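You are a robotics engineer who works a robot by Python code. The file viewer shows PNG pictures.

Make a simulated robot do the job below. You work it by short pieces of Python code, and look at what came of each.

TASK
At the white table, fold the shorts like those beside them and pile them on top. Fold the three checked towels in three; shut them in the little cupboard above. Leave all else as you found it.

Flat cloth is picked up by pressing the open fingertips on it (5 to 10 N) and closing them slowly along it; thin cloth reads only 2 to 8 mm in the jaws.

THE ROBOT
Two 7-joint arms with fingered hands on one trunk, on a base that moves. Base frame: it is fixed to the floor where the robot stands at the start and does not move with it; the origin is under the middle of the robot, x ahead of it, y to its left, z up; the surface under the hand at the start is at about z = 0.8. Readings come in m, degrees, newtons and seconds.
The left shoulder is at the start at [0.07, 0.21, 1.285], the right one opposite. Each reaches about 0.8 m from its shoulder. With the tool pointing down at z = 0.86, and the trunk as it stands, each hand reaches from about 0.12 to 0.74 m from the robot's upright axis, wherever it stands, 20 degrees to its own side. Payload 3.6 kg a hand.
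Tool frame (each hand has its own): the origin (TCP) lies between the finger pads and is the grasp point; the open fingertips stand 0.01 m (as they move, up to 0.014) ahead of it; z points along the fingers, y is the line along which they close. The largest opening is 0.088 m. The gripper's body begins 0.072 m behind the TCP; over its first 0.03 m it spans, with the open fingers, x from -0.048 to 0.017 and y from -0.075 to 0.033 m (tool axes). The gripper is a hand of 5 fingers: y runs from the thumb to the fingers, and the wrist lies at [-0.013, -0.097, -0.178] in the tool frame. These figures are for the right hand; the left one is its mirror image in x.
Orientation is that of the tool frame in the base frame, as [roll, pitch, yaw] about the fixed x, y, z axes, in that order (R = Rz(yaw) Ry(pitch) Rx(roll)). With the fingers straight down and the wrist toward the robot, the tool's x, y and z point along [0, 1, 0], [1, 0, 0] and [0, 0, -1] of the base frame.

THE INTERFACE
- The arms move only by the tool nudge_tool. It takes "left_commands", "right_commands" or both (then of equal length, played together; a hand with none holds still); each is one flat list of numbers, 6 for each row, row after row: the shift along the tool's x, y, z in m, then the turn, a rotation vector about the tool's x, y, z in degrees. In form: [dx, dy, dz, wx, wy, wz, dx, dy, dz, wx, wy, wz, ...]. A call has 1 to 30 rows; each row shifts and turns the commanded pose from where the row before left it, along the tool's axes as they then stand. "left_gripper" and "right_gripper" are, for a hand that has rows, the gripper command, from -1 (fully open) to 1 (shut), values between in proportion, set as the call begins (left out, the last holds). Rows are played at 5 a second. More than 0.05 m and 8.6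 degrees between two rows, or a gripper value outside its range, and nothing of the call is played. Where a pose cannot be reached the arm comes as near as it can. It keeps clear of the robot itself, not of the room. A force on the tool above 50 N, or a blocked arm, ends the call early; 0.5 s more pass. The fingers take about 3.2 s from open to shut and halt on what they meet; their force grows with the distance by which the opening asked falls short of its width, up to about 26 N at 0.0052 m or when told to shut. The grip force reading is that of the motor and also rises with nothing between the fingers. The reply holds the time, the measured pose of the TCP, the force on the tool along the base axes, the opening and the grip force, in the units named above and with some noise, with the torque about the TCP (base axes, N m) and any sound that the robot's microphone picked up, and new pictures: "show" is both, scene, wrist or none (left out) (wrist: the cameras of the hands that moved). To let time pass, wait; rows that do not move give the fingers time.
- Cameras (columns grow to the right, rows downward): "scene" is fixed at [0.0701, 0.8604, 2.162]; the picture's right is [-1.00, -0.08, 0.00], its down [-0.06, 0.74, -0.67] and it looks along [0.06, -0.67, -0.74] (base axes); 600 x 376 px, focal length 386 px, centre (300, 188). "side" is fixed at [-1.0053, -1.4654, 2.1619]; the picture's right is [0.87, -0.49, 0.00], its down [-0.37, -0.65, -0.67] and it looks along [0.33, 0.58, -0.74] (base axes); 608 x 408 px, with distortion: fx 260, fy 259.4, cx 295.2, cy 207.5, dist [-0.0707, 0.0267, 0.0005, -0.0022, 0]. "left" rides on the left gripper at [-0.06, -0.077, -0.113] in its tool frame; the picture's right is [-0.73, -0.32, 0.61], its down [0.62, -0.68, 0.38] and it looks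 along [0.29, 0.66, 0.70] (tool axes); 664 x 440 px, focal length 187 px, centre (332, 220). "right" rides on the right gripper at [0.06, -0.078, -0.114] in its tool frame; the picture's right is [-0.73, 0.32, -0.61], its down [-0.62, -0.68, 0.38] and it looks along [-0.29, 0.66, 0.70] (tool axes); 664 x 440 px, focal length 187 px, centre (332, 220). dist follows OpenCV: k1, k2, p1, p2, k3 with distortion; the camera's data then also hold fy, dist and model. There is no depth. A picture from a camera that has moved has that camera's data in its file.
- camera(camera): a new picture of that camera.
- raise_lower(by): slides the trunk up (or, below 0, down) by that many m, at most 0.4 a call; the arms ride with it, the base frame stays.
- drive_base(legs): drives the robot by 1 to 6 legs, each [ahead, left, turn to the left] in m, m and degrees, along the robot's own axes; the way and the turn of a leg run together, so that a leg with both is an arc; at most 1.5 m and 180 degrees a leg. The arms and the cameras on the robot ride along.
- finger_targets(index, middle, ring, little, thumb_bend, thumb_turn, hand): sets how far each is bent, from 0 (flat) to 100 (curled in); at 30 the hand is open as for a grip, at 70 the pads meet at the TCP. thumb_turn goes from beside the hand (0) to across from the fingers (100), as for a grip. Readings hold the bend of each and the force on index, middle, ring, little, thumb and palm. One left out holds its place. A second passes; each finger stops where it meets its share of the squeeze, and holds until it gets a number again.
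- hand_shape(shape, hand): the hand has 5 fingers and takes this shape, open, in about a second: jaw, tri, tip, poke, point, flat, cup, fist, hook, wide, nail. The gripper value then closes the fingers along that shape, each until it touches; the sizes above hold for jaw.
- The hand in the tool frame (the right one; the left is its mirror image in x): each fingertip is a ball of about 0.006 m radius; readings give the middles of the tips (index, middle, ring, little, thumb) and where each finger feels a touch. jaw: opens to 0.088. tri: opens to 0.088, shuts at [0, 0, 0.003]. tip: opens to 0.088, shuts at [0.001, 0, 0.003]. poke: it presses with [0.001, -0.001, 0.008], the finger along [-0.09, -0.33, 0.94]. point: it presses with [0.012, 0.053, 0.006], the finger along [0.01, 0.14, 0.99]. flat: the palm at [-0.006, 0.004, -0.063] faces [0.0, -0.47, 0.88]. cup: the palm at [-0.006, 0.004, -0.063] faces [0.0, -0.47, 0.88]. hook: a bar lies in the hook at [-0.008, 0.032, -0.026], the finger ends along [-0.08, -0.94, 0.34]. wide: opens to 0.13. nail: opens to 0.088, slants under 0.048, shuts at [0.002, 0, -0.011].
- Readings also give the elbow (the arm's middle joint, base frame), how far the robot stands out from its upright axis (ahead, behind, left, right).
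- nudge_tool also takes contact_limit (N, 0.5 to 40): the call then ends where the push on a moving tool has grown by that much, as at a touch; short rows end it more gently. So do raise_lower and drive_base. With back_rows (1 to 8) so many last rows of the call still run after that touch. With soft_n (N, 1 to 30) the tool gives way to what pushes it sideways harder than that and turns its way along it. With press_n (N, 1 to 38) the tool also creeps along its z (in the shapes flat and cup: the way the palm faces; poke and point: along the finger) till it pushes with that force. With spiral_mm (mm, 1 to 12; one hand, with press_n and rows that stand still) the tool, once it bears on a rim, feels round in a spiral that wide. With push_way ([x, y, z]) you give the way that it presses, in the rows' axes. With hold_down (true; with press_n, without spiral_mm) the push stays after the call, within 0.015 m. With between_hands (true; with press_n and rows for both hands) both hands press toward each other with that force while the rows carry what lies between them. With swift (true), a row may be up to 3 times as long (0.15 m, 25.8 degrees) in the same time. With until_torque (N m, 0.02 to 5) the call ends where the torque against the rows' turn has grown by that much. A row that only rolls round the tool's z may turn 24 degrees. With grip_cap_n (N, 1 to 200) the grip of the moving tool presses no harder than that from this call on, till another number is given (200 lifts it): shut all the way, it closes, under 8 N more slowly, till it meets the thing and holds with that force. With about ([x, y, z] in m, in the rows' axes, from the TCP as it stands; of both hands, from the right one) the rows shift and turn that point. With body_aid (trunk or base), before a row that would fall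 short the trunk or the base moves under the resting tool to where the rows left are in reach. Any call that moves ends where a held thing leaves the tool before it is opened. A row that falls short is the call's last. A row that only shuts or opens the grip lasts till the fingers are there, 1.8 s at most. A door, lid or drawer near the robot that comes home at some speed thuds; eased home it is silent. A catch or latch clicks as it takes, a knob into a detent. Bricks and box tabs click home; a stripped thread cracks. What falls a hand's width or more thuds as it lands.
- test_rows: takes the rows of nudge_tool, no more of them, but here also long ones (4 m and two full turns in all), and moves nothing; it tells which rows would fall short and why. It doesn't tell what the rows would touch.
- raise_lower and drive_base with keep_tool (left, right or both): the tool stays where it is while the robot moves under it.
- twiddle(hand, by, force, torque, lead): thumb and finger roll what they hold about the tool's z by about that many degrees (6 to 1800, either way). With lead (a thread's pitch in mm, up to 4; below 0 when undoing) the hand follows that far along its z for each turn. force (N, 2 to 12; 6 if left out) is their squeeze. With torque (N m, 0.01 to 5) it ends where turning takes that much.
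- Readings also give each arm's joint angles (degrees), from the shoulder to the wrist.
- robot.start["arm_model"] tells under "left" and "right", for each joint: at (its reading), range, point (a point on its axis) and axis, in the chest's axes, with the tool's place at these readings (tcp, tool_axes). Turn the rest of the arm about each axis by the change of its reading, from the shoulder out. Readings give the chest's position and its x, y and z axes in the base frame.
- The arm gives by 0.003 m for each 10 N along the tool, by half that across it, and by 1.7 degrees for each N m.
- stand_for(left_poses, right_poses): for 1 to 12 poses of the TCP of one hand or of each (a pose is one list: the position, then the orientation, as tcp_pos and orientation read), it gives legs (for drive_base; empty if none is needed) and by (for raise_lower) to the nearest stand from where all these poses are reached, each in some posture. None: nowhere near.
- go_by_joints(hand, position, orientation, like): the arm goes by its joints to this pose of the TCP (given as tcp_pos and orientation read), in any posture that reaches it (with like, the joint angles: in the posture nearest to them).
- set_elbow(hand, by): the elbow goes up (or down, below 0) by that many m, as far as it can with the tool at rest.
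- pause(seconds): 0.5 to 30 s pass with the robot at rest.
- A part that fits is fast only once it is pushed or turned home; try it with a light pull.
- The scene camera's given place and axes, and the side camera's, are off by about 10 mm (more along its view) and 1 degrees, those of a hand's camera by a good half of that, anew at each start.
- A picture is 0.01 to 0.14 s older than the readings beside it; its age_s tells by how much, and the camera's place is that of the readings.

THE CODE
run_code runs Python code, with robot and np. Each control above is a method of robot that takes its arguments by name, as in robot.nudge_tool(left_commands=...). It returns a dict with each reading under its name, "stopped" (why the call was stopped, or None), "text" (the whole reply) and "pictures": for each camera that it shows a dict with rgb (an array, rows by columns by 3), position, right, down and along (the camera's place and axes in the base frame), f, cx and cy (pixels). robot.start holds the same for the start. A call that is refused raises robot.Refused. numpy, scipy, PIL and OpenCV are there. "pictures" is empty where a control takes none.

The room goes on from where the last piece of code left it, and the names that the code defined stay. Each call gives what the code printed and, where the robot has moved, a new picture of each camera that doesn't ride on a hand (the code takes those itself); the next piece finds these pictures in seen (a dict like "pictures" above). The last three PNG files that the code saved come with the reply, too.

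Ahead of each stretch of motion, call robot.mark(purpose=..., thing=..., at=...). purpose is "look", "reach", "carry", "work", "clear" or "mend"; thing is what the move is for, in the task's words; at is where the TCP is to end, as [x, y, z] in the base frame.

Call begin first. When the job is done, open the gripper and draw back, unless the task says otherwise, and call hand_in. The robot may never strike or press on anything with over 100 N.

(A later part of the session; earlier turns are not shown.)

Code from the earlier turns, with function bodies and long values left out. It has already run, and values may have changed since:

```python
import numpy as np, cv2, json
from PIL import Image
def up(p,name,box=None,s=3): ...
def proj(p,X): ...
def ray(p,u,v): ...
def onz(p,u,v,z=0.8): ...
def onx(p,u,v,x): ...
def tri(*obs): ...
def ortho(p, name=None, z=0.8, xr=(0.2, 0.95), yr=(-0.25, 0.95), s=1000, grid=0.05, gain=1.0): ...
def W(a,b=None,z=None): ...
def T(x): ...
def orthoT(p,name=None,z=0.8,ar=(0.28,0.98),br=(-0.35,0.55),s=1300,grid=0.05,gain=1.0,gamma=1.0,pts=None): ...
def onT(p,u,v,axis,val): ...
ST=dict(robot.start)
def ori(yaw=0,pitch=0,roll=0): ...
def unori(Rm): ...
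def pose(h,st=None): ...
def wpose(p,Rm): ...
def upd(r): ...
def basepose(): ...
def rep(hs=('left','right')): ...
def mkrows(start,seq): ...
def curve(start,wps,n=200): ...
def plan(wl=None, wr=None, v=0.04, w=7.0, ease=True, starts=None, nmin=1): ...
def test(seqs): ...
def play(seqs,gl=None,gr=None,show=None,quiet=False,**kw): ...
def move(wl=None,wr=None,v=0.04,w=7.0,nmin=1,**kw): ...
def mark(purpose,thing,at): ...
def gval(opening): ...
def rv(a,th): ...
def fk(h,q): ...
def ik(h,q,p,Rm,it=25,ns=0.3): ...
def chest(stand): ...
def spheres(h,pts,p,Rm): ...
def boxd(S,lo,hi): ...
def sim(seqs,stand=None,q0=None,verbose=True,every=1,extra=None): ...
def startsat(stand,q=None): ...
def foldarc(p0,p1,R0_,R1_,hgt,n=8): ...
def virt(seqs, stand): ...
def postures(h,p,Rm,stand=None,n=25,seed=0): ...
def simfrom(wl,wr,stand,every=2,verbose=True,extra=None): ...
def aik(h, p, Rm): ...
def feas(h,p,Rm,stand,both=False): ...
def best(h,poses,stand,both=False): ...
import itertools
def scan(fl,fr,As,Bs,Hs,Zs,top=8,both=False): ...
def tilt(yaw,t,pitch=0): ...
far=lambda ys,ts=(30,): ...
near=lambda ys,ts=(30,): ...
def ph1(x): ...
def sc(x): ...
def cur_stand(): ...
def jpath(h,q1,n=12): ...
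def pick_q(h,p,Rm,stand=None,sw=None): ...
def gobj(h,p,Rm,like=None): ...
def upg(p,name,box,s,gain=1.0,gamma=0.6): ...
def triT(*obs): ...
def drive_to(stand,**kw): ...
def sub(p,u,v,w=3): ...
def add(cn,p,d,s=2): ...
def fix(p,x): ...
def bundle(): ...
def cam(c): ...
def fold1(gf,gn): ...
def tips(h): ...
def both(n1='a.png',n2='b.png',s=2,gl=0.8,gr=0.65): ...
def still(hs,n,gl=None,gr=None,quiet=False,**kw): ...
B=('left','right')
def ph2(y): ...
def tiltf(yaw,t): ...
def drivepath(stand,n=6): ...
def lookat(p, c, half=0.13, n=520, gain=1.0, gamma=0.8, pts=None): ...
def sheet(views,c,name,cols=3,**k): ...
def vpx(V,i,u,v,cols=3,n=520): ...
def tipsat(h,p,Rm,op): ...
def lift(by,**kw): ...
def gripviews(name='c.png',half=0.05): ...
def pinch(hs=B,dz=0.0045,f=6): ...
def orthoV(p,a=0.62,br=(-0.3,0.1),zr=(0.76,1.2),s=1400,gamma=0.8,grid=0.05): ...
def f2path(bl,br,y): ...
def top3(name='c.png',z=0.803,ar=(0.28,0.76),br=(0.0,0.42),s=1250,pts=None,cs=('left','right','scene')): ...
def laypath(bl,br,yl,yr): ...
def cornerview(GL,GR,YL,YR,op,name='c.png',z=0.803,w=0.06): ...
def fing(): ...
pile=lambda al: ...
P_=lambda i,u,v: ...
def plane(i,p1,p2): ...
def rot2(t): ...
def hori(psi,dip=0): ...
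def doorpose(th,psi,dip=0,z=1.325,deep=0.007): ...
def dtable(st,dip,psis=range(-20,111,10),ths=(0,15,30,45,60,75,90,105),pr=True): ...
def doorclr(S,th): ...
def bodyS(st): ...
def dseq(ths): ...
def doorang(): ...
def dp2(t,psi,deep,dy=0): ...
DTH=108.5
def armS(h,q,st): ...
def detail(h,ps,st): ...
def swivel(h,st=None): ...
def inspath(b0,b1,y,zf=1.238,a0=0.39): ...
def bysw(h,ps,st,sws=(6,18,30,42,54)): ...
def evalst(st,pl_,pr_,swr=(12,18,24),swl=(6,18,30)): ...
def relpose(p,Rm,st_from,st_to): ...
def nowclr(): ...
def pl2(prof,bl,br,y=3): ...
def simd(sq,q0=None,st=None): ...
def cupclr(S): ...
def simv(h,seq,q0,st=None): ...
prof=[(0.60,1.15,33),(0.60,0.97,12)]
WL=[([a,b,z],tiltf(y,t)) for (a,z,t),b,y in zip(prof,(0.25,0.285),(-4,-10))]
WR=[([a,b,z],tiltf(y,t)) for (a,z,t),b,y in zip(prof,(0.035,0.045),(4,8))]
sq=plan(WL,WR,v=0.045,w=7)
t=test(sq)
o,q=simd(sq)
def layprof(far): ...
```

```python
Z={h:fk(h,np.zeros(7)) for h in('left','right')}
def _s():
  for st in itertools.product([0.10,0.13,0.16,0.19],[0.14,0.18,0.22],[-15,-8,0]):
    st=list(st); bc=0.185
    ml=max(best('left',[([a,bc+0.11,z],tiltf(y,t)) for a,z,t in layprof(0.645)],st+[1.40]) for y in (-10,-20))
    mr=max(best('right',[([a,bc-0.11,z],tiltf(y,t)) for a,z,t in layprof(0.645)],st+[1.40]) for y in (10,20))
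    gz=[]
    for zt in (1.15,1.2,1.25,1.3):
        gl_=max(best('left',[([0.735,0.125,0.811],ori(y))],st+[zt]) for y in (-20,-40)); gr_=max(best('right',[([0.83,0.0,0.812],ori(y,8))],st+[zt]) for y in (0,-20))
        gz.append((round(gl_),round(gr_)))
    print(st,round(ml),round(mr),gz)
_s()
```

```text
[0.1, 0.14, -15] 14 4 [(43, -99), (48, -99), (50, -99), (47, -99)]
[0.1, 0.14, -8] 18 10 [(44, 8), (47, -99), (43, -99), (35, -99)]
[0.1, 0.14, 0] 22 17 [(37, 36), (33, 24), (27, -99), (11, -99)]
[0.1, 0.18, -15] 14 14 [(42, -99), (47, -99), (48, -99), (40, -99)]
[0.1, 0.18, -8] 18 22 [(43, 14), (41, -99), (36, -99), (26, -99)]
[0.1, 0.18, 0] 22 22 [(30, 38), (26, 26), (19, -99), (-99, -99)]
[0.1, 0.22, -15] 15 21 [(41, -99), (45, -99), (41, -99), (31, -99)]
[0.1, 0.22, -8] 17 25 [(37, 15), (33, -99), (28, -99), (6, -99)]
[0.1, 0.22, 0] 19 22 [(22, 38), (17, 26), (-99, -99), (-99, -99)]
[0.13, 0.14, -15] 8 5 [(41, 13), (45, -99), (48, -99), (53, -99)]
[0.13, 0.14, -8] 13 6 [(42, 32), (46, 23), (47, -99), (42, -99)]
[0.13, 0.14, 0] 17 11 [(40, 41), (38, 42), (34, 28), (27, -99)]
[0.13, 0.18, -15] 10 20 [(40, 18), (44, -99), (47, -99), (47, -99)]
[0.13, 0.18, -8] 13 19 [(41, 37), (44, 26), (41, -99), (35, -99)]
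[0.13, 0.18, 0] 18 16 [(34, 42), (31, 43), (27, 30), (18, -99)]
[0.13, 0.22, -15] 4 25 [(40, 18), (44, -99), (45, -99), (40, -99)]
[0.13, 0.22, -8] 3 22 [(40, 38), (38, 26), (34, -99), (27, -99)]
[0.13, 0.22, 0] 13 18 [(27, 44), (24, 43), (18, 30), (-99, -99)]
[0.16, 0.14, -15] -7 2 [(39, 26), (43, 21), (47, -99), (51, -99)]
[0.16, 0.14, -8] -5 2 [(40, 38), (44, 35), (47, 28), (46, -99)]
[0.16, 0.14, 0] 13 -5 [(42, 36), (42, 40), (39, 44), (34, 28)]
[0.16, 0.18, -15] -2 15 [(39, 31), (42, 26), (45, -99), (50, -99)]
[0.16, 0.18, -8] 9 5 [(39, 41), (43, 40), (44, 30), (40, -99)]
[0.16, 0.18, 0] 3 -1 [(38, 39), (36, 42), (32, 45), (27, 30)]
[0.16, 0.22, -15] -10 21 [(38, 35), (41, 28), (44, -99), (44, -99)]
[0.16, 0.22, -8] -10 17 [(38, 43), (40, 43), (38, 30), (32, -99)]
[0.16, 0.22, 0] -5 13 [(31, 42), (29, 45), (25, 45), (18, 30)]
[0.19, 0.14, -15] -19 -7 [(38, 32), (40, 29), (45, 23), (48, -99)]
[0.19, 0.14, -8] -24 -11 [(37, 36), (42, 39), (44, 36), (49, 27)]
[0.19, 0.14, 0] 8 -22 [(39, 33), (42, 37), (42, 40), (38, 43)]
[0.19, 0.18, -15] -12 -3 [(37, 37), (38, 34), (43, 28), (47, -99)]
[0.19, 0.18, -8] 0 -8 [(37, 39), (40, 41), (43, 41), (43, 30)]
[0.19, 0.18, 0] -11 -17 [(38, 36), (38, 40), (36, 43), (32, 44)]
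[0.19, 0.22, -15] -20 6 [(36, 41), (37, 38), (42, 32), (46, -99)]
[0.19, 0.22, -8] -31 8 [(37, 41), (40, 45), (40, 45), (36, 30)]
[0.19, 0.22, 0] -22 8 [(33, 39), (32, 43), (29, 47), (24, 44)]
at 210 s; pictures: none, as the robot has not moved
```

```python
STF=[0.125,0.18,-3,1.40]
for st in drivepath(STF,4): print(round(doorclr(armS('right',np.array(ST['right_joint angles']),st),DTH),3),end=' ')
mark('reach','green checked towel',[0.78,0.07,0.82])
drive_to(STF); rep(); nowclr()
l,r,s=cam('left'),cam('right'),cam('scene'); GV2=(l,r,s)
V=[lookat(x,[0.80,0.09,0.815],0.13,800,gamma=g) for x,g in ((l,0.9),(r,0.7))]
Image.fromarray(np.hstack([v['rgb'] for v in V])).save('a.png')
Image.fromarray(np.hstack([orthoT(x,z=0.804,ar=(0.68,0.94),br=(-0.05,0.24),s=2700,grid=0.02,gamma=g) for x,g in ((l,0.9),(r,0.7))])).save('b.png')
```

```text
0.096 0.071 0.049 0.026 t 212.5 stopped None base [ 0.1285  0.1818 -3.5   ] chestz 1.3995
  left [0.7026 0.2728 0.9702] ypr [-7.7 11.9  2.1] F [-0.6  0.  -0.9] open 0.0269 gf 0.1 ff [0.1, 0.1, 0.0, 0.0, 0.0, 0.0] elb [0.332 0.464 1.127] q [18.5, 19.2, -36.2, 90.8, -3.5, -54.4, 38.0]
  right [0.7128 0.0341 0.9708] ypr [10.9 12.  -1.6] F [ 1.2 -0.1  0.4] open 0.0248 gf 0.0 ff [0.0, 0.0, 0.1, 0.1, 0.0, 0.0] elb [ 0.322 -0.13   1.14 ] q [24.0, 20.2, -38.2, 84.2, 8.9, -46.8, 26.4]
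door/cup/swivel {'left': (0.319, 0.106, 36.0), 'right': (0.026, 0.097, 36.0)}
at 212 s; pictures: scene, side, a.png, b.png
```

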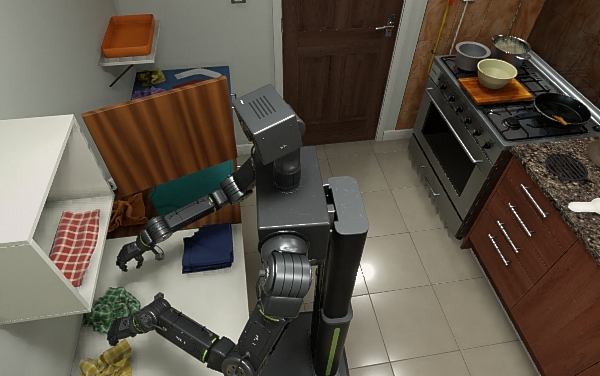

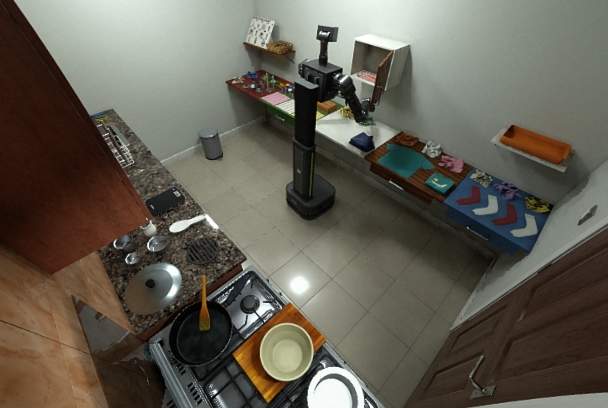

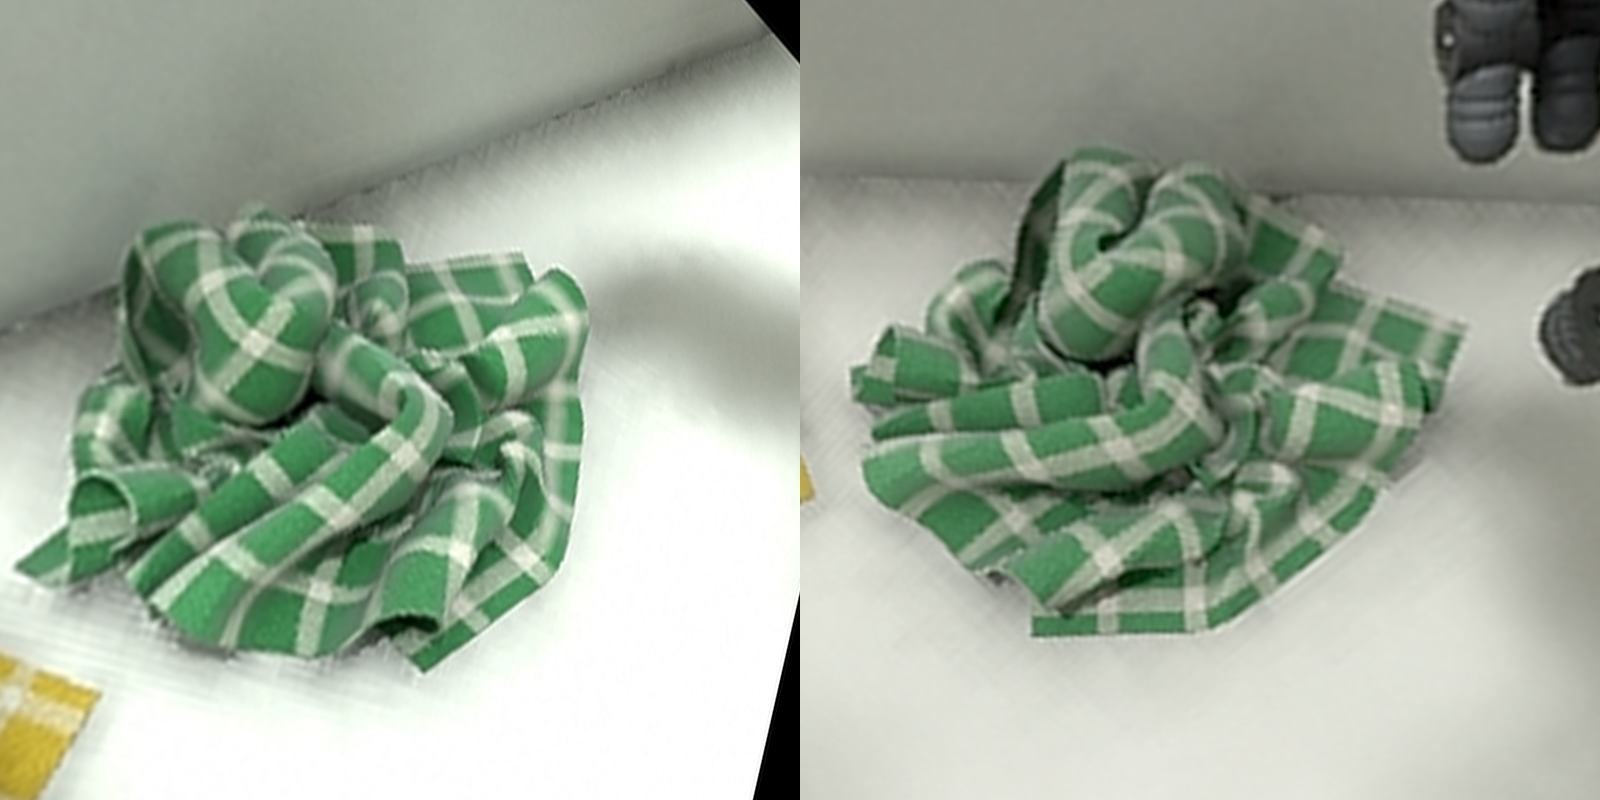

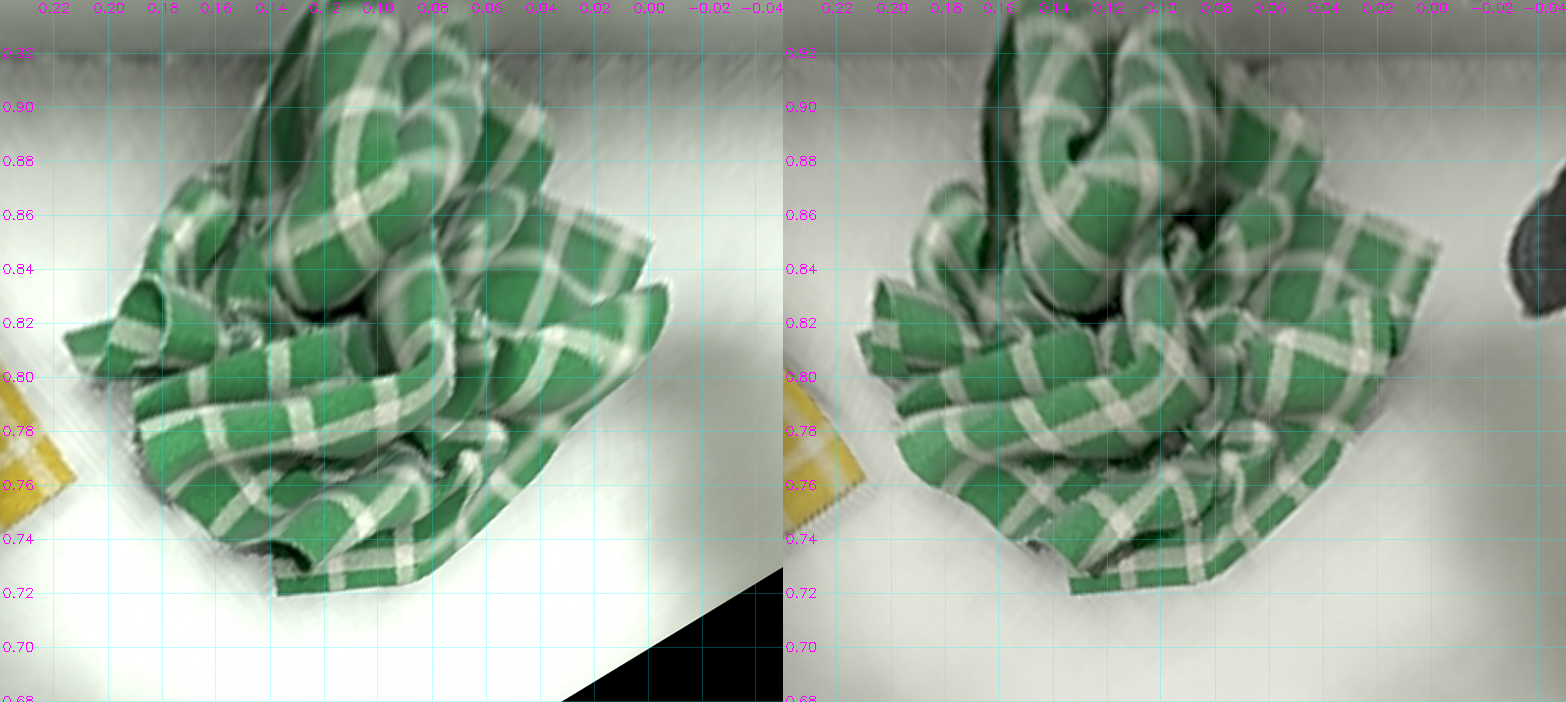

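```python
V=[lookat(x,[0.80,0.09,0.815],0.13,800) for x in GV2[:2]]
P_=lambda u,v: (V[int(u>=800)],u%800,v)
print('G1',triT(P_(423,672),P_(1032,637)))
print('G3',triT(P_(523,254),P_(1467,326)))
print('tube top near G1',triT(P_(459,547),P_(1105,552)))
print('tube mouth right',triT(P_(443,628),P_(1048,610)))
print('loop near G3',triT(P_(567,322),P_(1392,405)))
st=cur_stand()
def _s():
  for da in (0,0.03,0.06):
    for zt in (1.05,1.1,1.15,1.2,1.25):
        s_=[st[0]+da,st[1],st[2],zt]
        print(da,zt,[round(best('right',[([0.842,0.012,0.811],ori(y,p))],s_)) for y,p in((0,0),(0,6),(15,0),(15,6),(25,0),(25,6))],[round(best('left',[([0.72,0.12,0.815],tiltf(y,p))],s_)) for y,p in((-20,0),(-20,40),(-10,0))])
_s()
```

```text
G1 (array([0.723 , 0.1346, 0.797 ]), [[0.2, 0.3], [0.0, -0.3]])
G3 (array([ 0.8521, -0.0047,  0.8004]), [[-0.0, -0.0], [-0.0, 0.0]])
tube top near G1 (array([0.7374, 0.113 , 0.8228]), [[-0.4, -0.7], [-0.0, 0.8]])
tube mouth right (array([0.7235, 0.1281, 0.8131]), [[-0.3, -0.6], [-0.0, 0.6]])
loop near G3 (array([0.7894, 0.0306, 0.8283]), [[-1.5, -2.9], [-0.1, 3.6]])
0 1.05 [35, 37, 37, 43, 32, 41] [32, 24, 27]
0 1.1 [35, 40, 32, 41, 26, 36] [31, 29, 28]
0 1.15 [27, 37, 23, 33, 14, 27] [33, 31, 28]
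0 1.2 [9, 25, -99, 19, -99, 5] [34, 33, 30]
0 1.25 [-99, -99, -99, -99, -99, -99] [32, 32, 30]
0.03 1.05 [33, 36, 37, 43, 39, 43] [29, 22, 26]
0.03 1.1 [36, 37, 42, 44, 43, 48] [29, 27, 24]
0.03 1.15 [39, 41, 42, 48, 38, 44] [31, 31, 27]
0.03 1.2 [36, 43, 32, 40, 27, 35] [32, 32, 28]
0.03 1.25 [20, 30, 14, 25, -99, 17] [34, 33, 30]
0.06 1.05 [32, 33, 36, 41, 39, 42] [26, 20, 23]
0.06 1.1 [35, 34, 40, 42, 42, 47] [28, 25, 24]
0.06 1.15 [36, 38, 42, 46, 45, 49] [28, 28, 24]
0.06 1.2 [41, 40, 47, 49, 44, 49] [28, 32, 24]
0.06 1.25 [39, 44, 37, 42, 32, 38] [32, 32, 26]
at 212 s; pictures: none, as the robot has not moved
```

```python
mark('reach','green checked towel',[0.78,0.07,0.82])
lift(-0.14,keep_tool='both'); rep(); nowclr()
st=cur_stand(); S=armS('right',np.array(ST['right_joint angles']),[st[0]+0.06]+st[1:]); print(doorclr(S,DTH),pile(S),cupclr(S),cupclr(armS('left',np.array(ST['left_joint angles']),[st[0]+0.06]+st[1:])))
if doorclr(S,DTH)>0.03 and cupclr(S)>0.02:
    drive_to([0.192,0.18,-2,1.26]); rep(); nowclr()
    l,r=cam('left'),cam('right'); GV3=(l,r)
    V=[lookat(x,[0.79,0.07,0.815],0.12,800,gamma=g) for x,g in ((l,0.9),(r,0.7))]
    Image.fromarray(np.hstack([v['rgb'] for v in V])).save('a.png')
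    V2=[lookat(x,[0.82,0.31,0.815],0.14,800,gamma=g) for x,g in ((l,1.1),(r,0.8))]
    Image.fromarray(np.hstack([v['rgb'] for v in V2])).save('b.png')
```

```text
t 215.1 stopped None base [ 0.1284  0.1817 -3.5   ] chestz 1.2607
  left [0.7032 0.2729 0.9701] ypr [-7.7 11.9  2.1] F [ 0.4  0.4 -0.2] open 0.0269 gf 0.0 ff [0.1, 0.0, 0.1, 0.0, 0.0, 0.1] elb [0.369 0.477 1.012] q [26.8, 21.7, -32.7, 109.1, 6.2, -77.9, 33.0]
  right [0.7143 0.0341 0.9712] ypr [10.9 12.  -1.5] F [ 1.6 -0.6  0.1] open 0.0248 gf 0.0 ff [0.0, 0.0, 0.0, 0.0, 0.0, 0.0] elb [ 0.353 -0.152  1.03 ] q [32.1, 23.9, -34.9, 102.5, 17.2, -69.6, 25.6]
door/cup/swivel {'left': (0.319, 0.107, 36.0), 'right': (0.073, 0.097, 36.0)}
0.05646537125446065 0.09531114116109479 0.05539160251187735 0.06278447787417826
t 217.1 stopped None base [ 0.1932  0.1816 -1.7   ] chestz 1.2607
  left [0.7662 0.2863 0.9696] ypr [-6.2 11.8  2.1] F [-0.6  0.4  0.4] open 0.0269 gf 0.0 ff [0.0, 0.1, 0.0, 0.0, 0.0, 0.0] elb [0.427 0.481 1.012] q [26.9, 21.6, -32.8, 109.0, 6.1, -77.8, 32.9]
  right [0.7827 0.048  0.9699] ypr [12.4 12.  -1.5] F [ 1.3 -0.   0.7] open 0.0248 gf 0.1 ff [0.1, 0.0, 0.0, 0.0, 0.1, 0.0] elb [ 0.426 -0.146  1.03 ] q [32.0, 23.9, -35.0, 102.5, 17.2, -69.5, 25.5]
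door/cup/swivel {'left': (0.32, 0.062, 36.0), 'right': (0.056, 0.051, 36.0)}
at 217 s; pictures: scene, side, a.png, b.png
```

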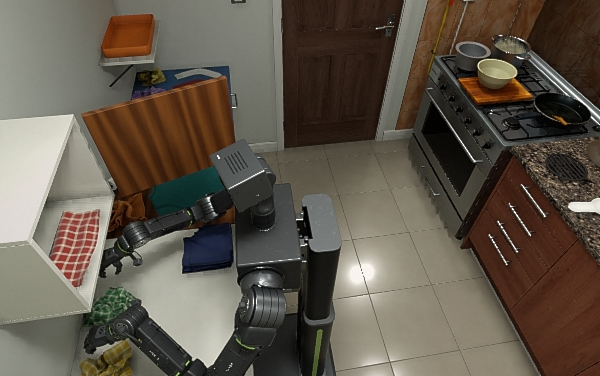

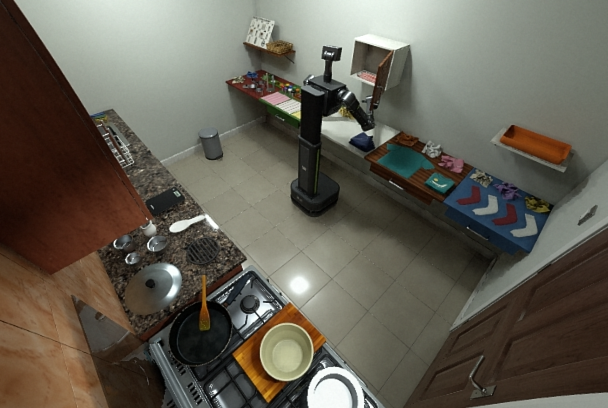

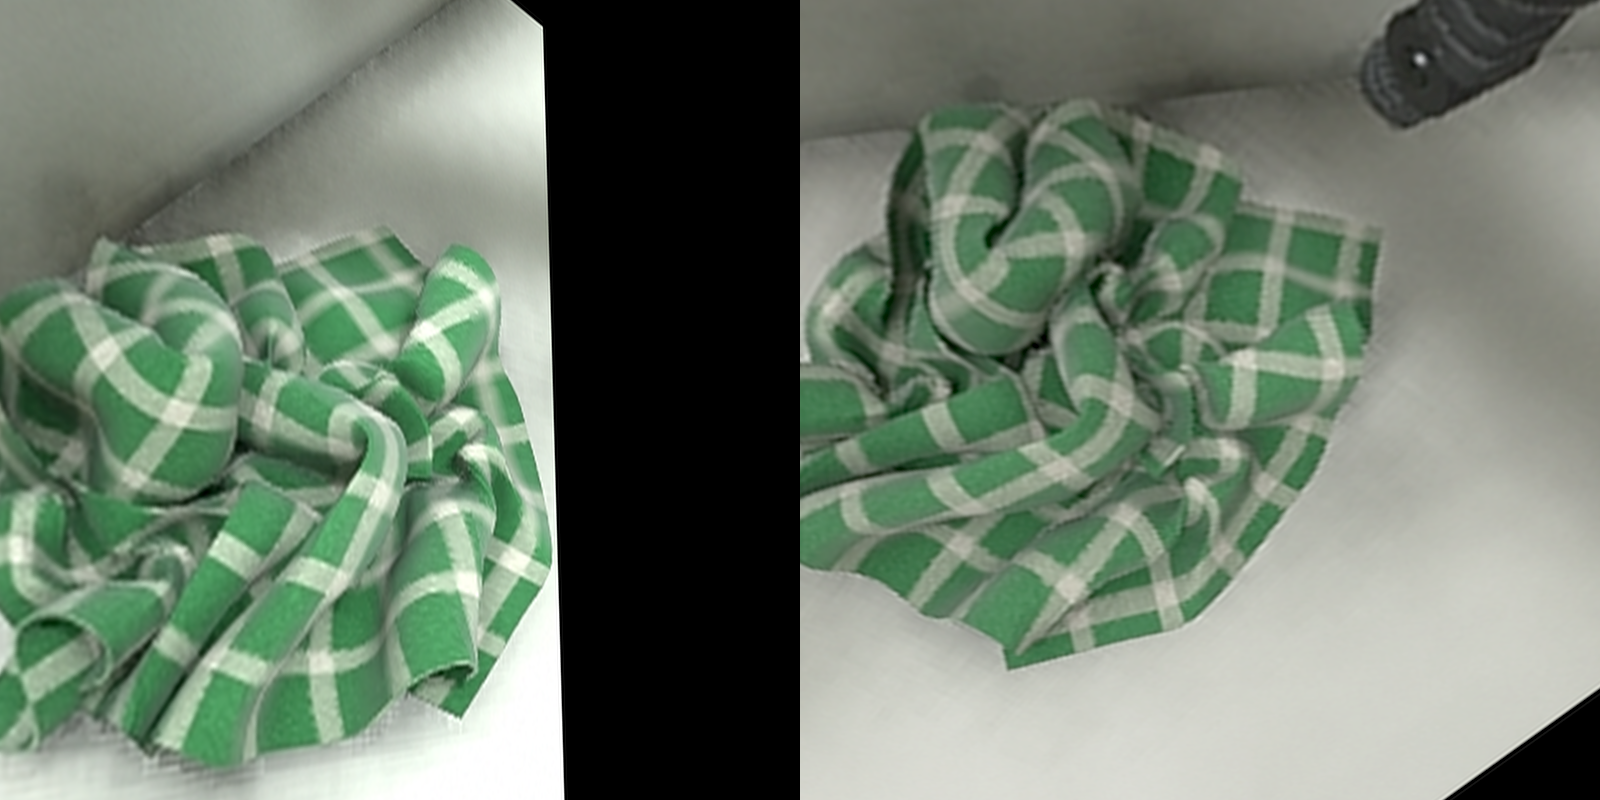

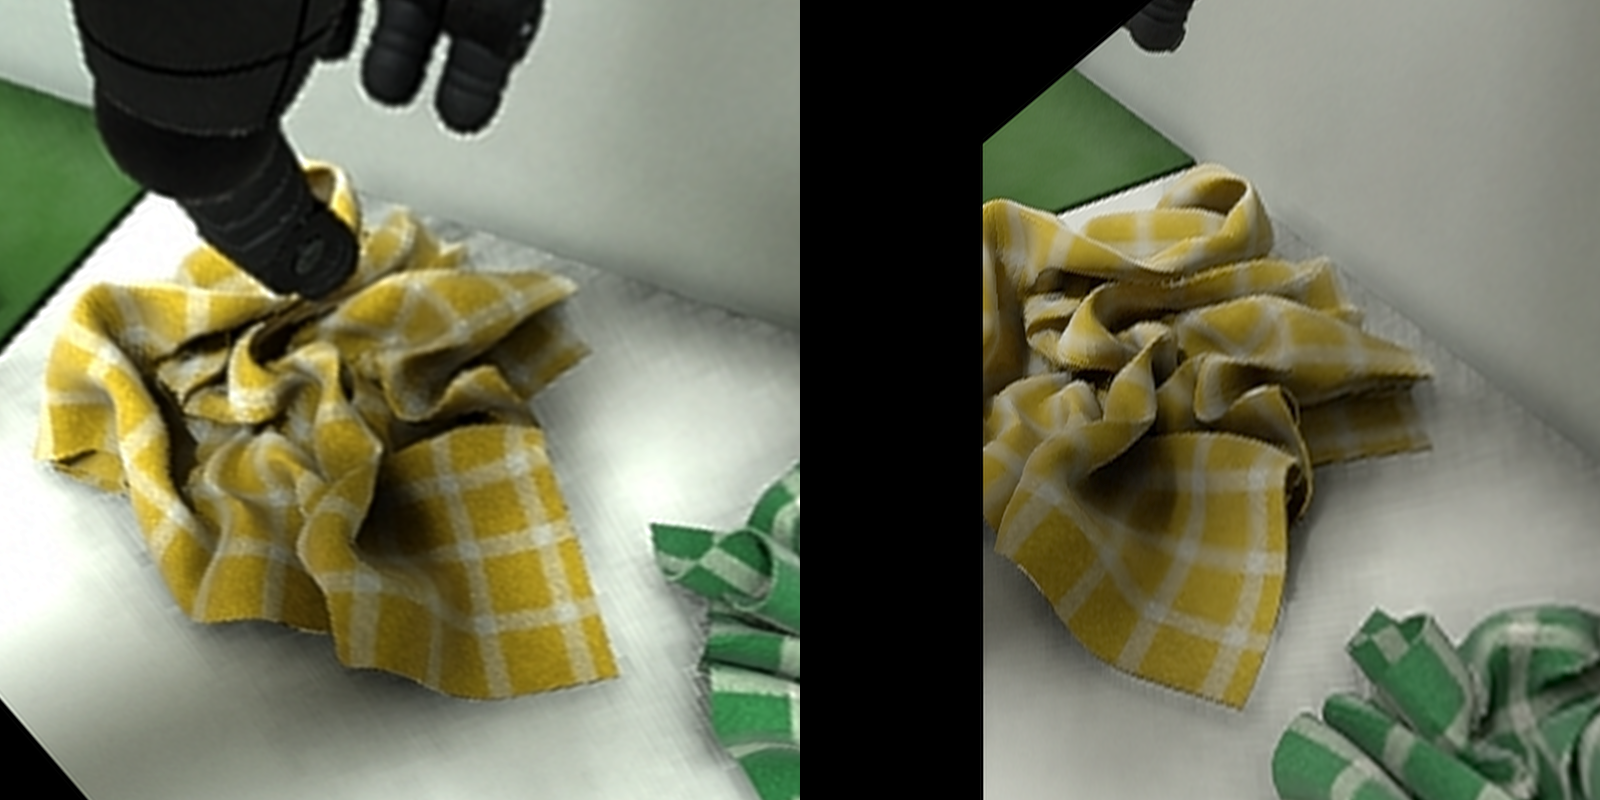

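```python
def thumb_tcp(c,Rm,op): return np.array(c)-Rm@np.array([0,-(op/2+0.006),0.002])
RL=tiltf(-15,38); opL=0.04
GR=np.array([0.8445,0.0105,0.83]); YR=22
wl=[(thumb_tcp([0.69,0.17,0.87],tiltf(-12,28),opL),tiltf(-12,28)),(thumb_tcp([0.705,0.122,0.815],RL,opL),RL),(thumb_tcp([0.715,0.119,0.8105],RL,opL),RL)]
wr=[(GR+[-0.015,0.005,0.06],ori(18,4)),(GR+[0,0,0.008],ori(YR)),(GR,ori(YR))]
sq=plan(wl,wr,v=0.035,w=6); t=test(sq); print(len(sq['left']),t[:60]); res,q=sim(sq,extra=pile); o,q=simd(sq)
if t.startswith('every') and res[:,2].min()>0.015 and res[:,6].min()>0.02:
    play(sq,gl=gval(opL),gr=gval(0.026),grip_cap_n=8); nowclr()
    l,r=cam('left'),cam('right')
    V=[lookat(l,[0.728,0.118,0.808],0.04,600),lookat(r,[0.845,0.01,0.805],0.04,600,gamma=0.65),lookat(r,[0.728,0.118,0.808],0.04,600,gamma=0.65)]
    o_=orthoT(r,z=0.802,ar=(0.80,0.88),br=(-0.03,0.05),s=7500,grid=0.01,pts=tipsat('right',GR,ori(YR),0.026),gamma=0.65)
    Image.fromarray(np.vstack([np.hstack([V[0]['rgb'],V[1]['rgb']]),np.hstack([V[2]['rgb'],cv2.resize(o_,(600,600))])])).save('b.png')
```

```text
9 every row is in reach
left fingertips at the last pose, as n
 err 0.000 margin 5 arms 0.066 cup 0.051 body 0.024 table 0.045 extra 0.067 | qL [ 17.   2. -55.  75. -59. -44.  73.] qR [ 52.  22. -64.  53.  54. -40.   4.]
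left err 0.000 margin 5 door 0.311 (elbow 0.436) cup 0.077
right err 0.000 margin 15 door 0.015 (elbow 0.015) cup 0.052
t 219.9 stopped None base [ 0.1932  0.1816 -1.7   ] chestz 1.2607
  left [0.7331 0.1116 0.8277] ypr [-18.6  36.3  11.3] F [-0.4 -0.6  0.3] open 0.0399 gf 0.0 ff [0.0, 0.0, 0.0, 0.0, 0.0, 0.1] elb [0.365 0.37  0.968] q [14.6, 1.4, -51.6, 76.6, -59.8, -42.6, 70.7]
  right [0.8438 0.01   0.83  ] ypr [21.9 -0.1 -0.1] F [ 1.  -1.1 -0.2] open 0.0248 gf 0.0 ff [0.0, 0.0, 0.0, 0.1, 0.0, 0.0] elb [ 0.476 -0.107  1.057] q [42.9, 16.1, -38.8, 54.5, 39.4, -48.5, -6.0]
door/cup/swivel {'left': (0.339, 0.287, 18.0), 'right': (0.058, 0.145, 42.0)}
at 220 s; pictures: scene, side, b.png
```

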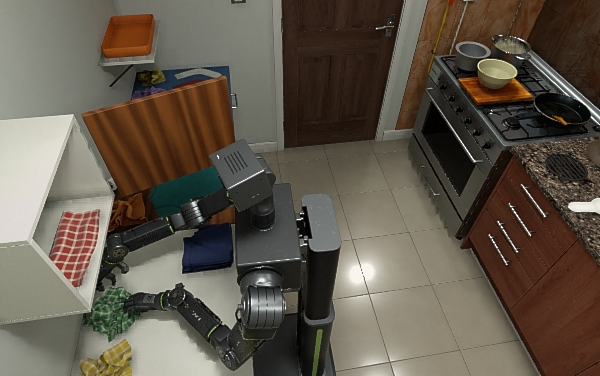

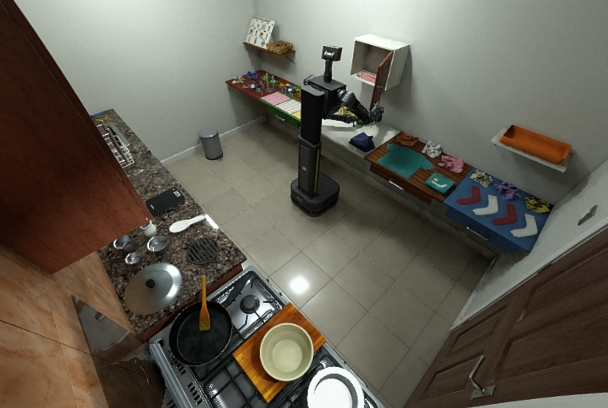

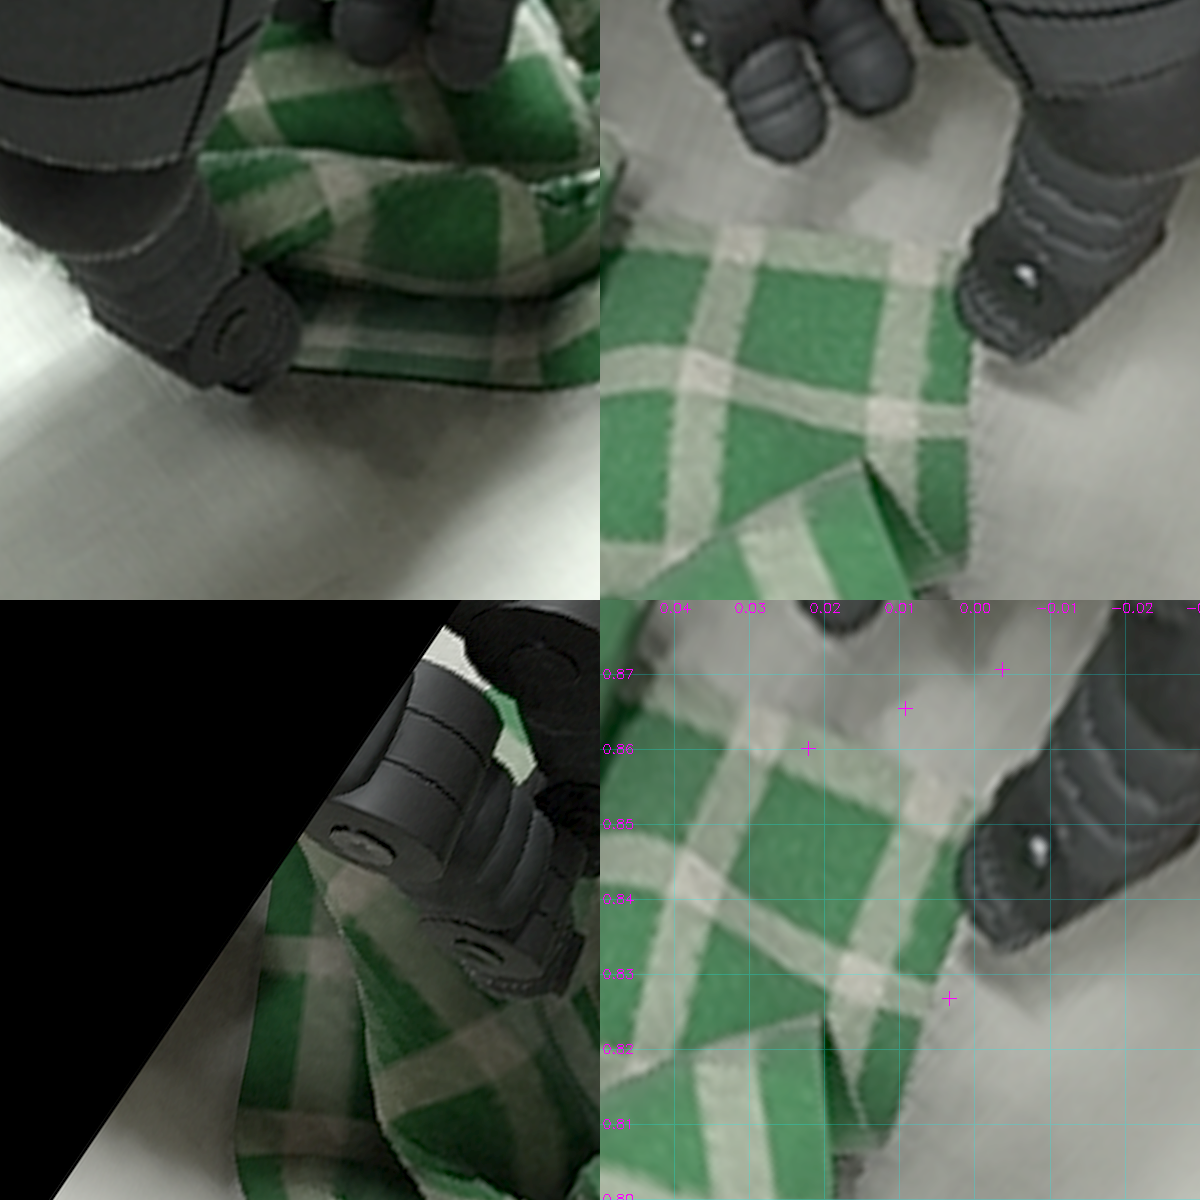

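```python
mark('work','green checked towel',thumb_tcp([0.699,0.112,0.8072],RL,opL))
pw=(RL.T@np.array([0,0,-1.])).round(4).tolist()
move([(thumb_tcp([0.7285,0.119,0.8105],RL,opL),RL),(thumb_tcp([0.729,0.119,0.8072],RL,opL),RL)],None,v=0.008,nmin=3); 
print(ST['left_finger forces'],ST['left_touch'] if 'left_touch' in ST else None)
l,r=cam('left'),cam('right')
V=[lookat(l,[0.728,0.118,0.808],0.04,600),lookat(r,[0.728,0.118,0.808],0.04,600,gamma=0.65)]
Image.fromarray(np.hstack([V[0]['rgb'],V[1]['rgb']])).save('b.png')
```

```text
t 221.4 stopped None base [ 0.1932  0.1816 -1.7   ] chestz 1.2608
  left [0.7484 0.1129 0.8254] ypr [-18.7  36.7  11.5] F [-2.4  0.7  4.7] open 0.0374 gf 0.0 ff [0.1, 0.1, 0.0, 0.0, 0.4, 0.0] elb [0.376 0.365 0.972] q [16.7, 0.5, -50.9, 72.8, -60.8, -40.8, 72.7]
[0.1, 0.1, 0.0, 0.0, 0.4, 0.0] [None, None, None, None, [-0.0028, -0.0266, 0.0094]]
at 221 s; pictures: scene, side, b.png
```

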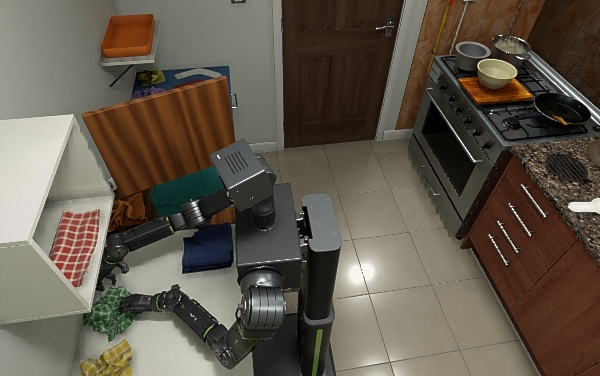

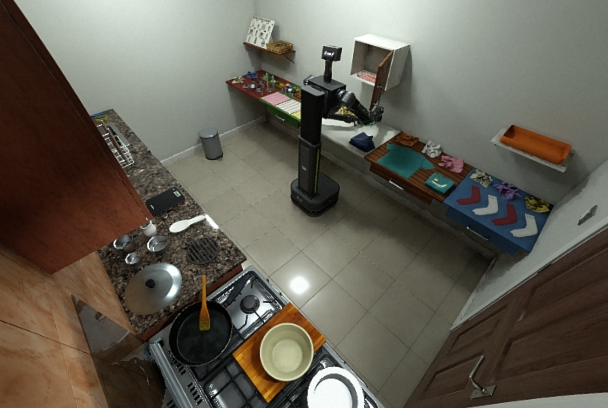

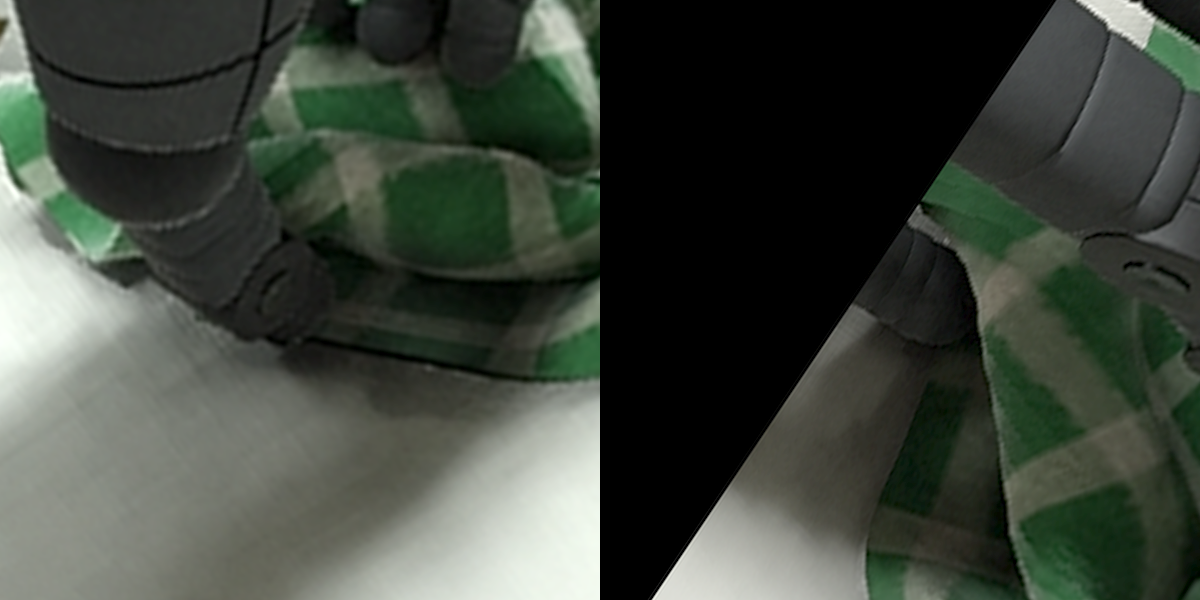

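```python
mark('mend','green checked towel',thumb_tcp([0.68,0.10,0.8072],RL,opL))
tt=lambda c:(thumb_tcp(c,RL,opL),RL)
move([tt([0.722,0.113,0.816]),tt([0.728,0.096,0.821]),tt([0.733,0.094,0.815]),tt([0.733,0.094,0.8075])],None,v=0.012)
l,r=cam('left'),cam('right')
V=[lookat(l,[0.733,0.10,0.808],0.045,600),lookat(r,[0.733,0.10,0.808],0.045,600,gamma=0.65)]
Image.fromarray(np.hstack([V[0]['rgb'],V[1]['rgb']])).save('b.png')
```

```text
t 223.3 stopped None base [ 0.1932  0.1816 -1.7   ] chestz 1.2602
  left [0.7518 0.0866 0.8248] ypr [-18.7  36.7  11.5] F [-1.1  0.3  4. ] open 0.0378 gf 0.1 ff [0.0, 0.0, 0.1, 0.1, 0.0, 0.0] elb [0.4   0.352 0.983] q [22.2, -1.4, -58.2, 67.2, -59.0, -45.4, 78.0]
at 223 s; pictures: scene, side, b.png
```

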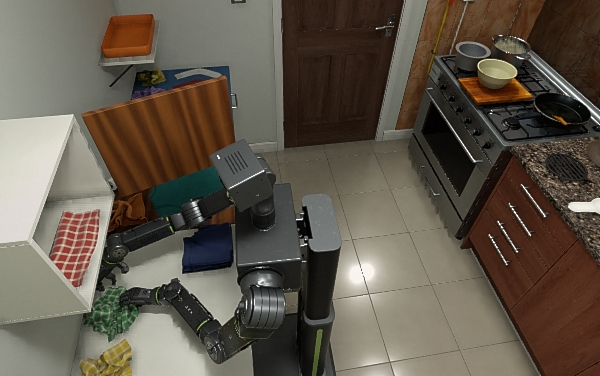

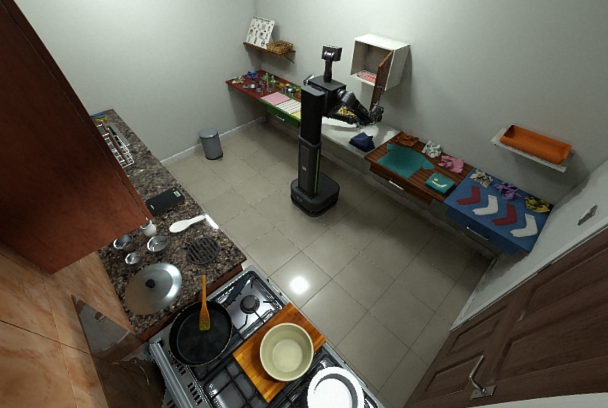

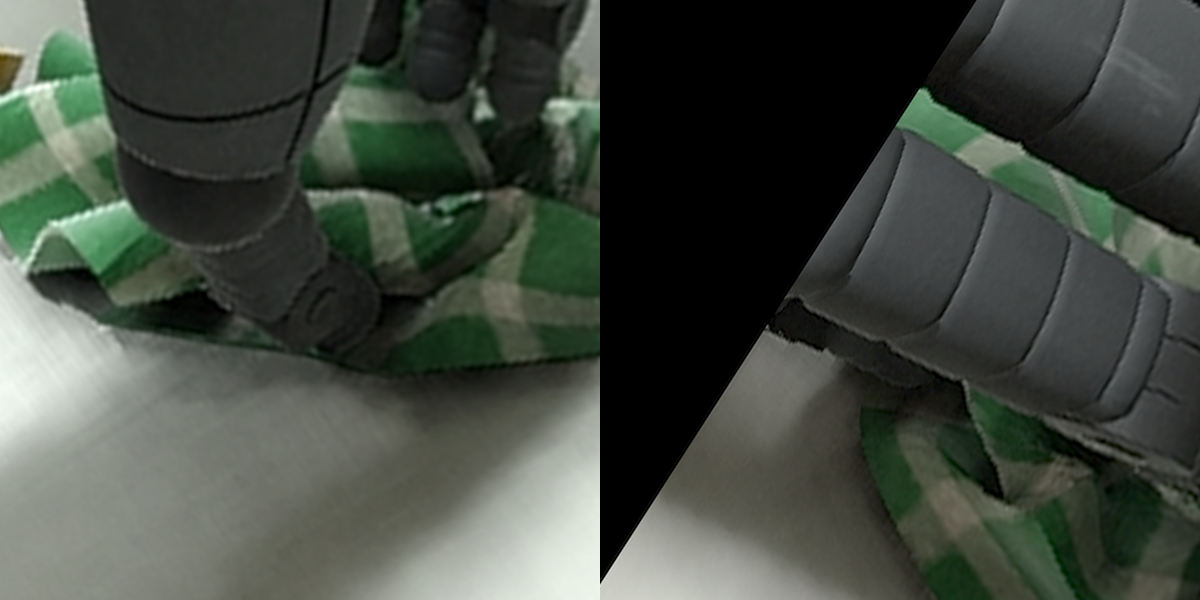

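```python
mark('work','green checked towel',thumb_tcp([0.683,0.10,0.8072],RL,opL))
move([tt([0.683,0.10,0.8072])],None,v=0.014)
l,r,s=cam('left'),cam('right'),cam('scene')
V=[lookat(l,[0.71,0.11,0.808],0.07,600),lookat(r,[0.76,0.07,0.808],0.11,600,gamma=0.65),lookat(s,[0.76,0.09,0.808],0.13,600)]
Image.fromarray(np.hstack([v['rgb'] for v in V])).save('b.png')
```

```text
t 225.1 stopped None base [ 0.1933  0.1815 -1.7   ] chestz 1.2602
  left [0.7023 0.0934 0.8262] ypr [-18.7  36.3  11.4] F [ 0.6 -1.   7.7] open 0.0395 gf 0.1 ff [0.1, 0.0, 0.0, 0.1, 0.4, 0.0] elb [0.365 0.373 0.967] q [15.1, 2.5, -59.3, 78.8, -59.5, -49.6, 73.9]
at 225 s; pictures: scene, side, b.png
```

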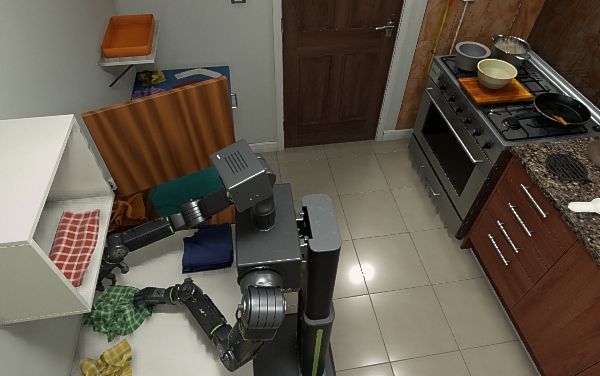

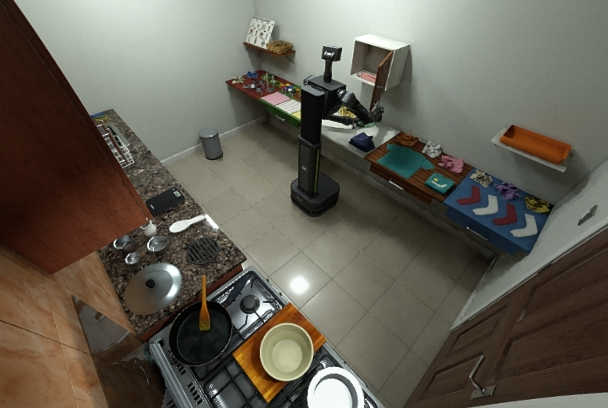

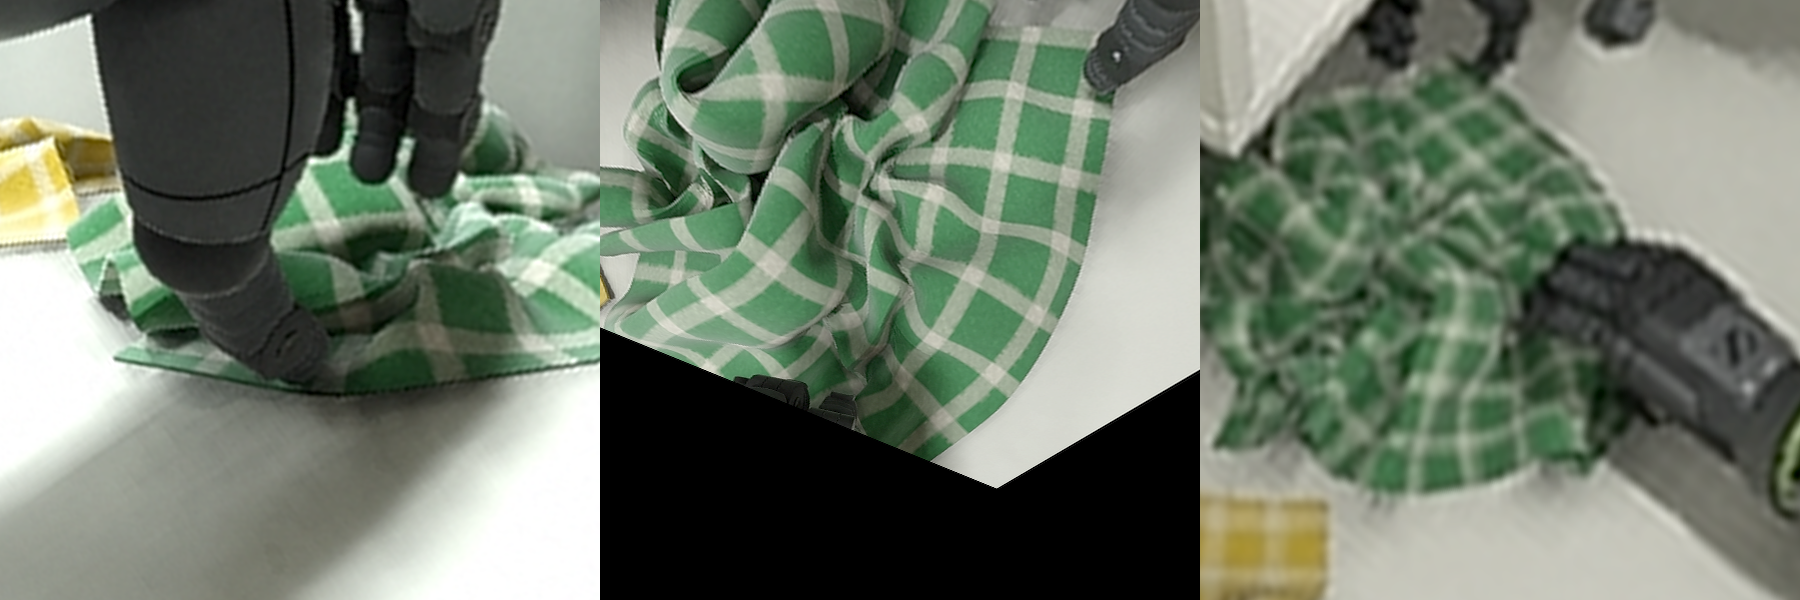

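```python
G1=onT(V[0],115,357,2,0.802); print(G1, onT(V[0],140,333,2,0.81),onT(V[0],330,395,2,0.802))
YL=-20; GL=np.array([G1[0]+0.004,G1[1]-0.016,0.838])
p,Rm=pose('left')
mark('reach','green checked towel',GL)
sq=plan([(p+[-0.004,0.002,0.016],tiltf(-16,31)),(GL,ori(YL))],None,v=0.02,w=7); t=test(sq); print(t[:60]); res,q=sim(sq,extra=pile)
if t.startswith('every'):
    play(sq,gl=gval(0.026))
    l,r=cam('left'),cam('right')
    a=orthoT(l,z=0.802,ar=(0.66,0.76),br=(0.08,0.18),s=6500,grid=0.01,pts=tipsat('left',GL,ori(YL),0.026),gamma=0.8)
    b=orthoT(r,z=0.802,ar=(0.79,0.89),br=(-0.04,0.06),s=6500,grid=0.01,pts=tipsat('right',GR,ori(YR),0.026),gamma=0.65)
    Image.fromarray(np.hstack([a,b[:a.shape[0]] if b.shape[0]>=a.shape[0] else cv2.resize(b,a.shape[1::-1])])).save('b.png')
    V=[lookat(l,[0.71,0.125,0.808],0.05,600),lookat(cam('scene'),[0.72,0.12,0.808],0.08,600)]
    Image.fromarray(np.hstack([v['rgb'] for v in V])).save('c.png')
```

```text
[0.6786 0.14   0.802 ] [0.6747 0.1309 0.81  ] [0.6766 0.0924 0.802 ]
every row is in reach
left fingertips at the last pose, as n
 err 0.000 margin 12 arms 0.055 cup 0.144 body 0.023 table 0.058 extra 0.049 | qL [ 28.   9. -56.  90.   5. -69.  41.] qR [ 43.  16. -39.  54.  39. -48.  -6.]
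t 227.1 stopped None base [ 0.1932  0.1816 -1.7   ] chestz 1.2607
  left [0.6822 0.1247 0.8351] ypr [-20.4   0.1  -0.2] F [1.  0.3 0.7] open 0.0252 gf 0.0 ff [0.0, 0.0, 0.0, 0.0, 0.0, 0.1] elb [0.409 0.398 0.986] q [23.2, 6.8, -50.3, 91.3, 2.0, -69.4, 34.5]
at 227 s; pictures: scene, side, b.png, c.png
```

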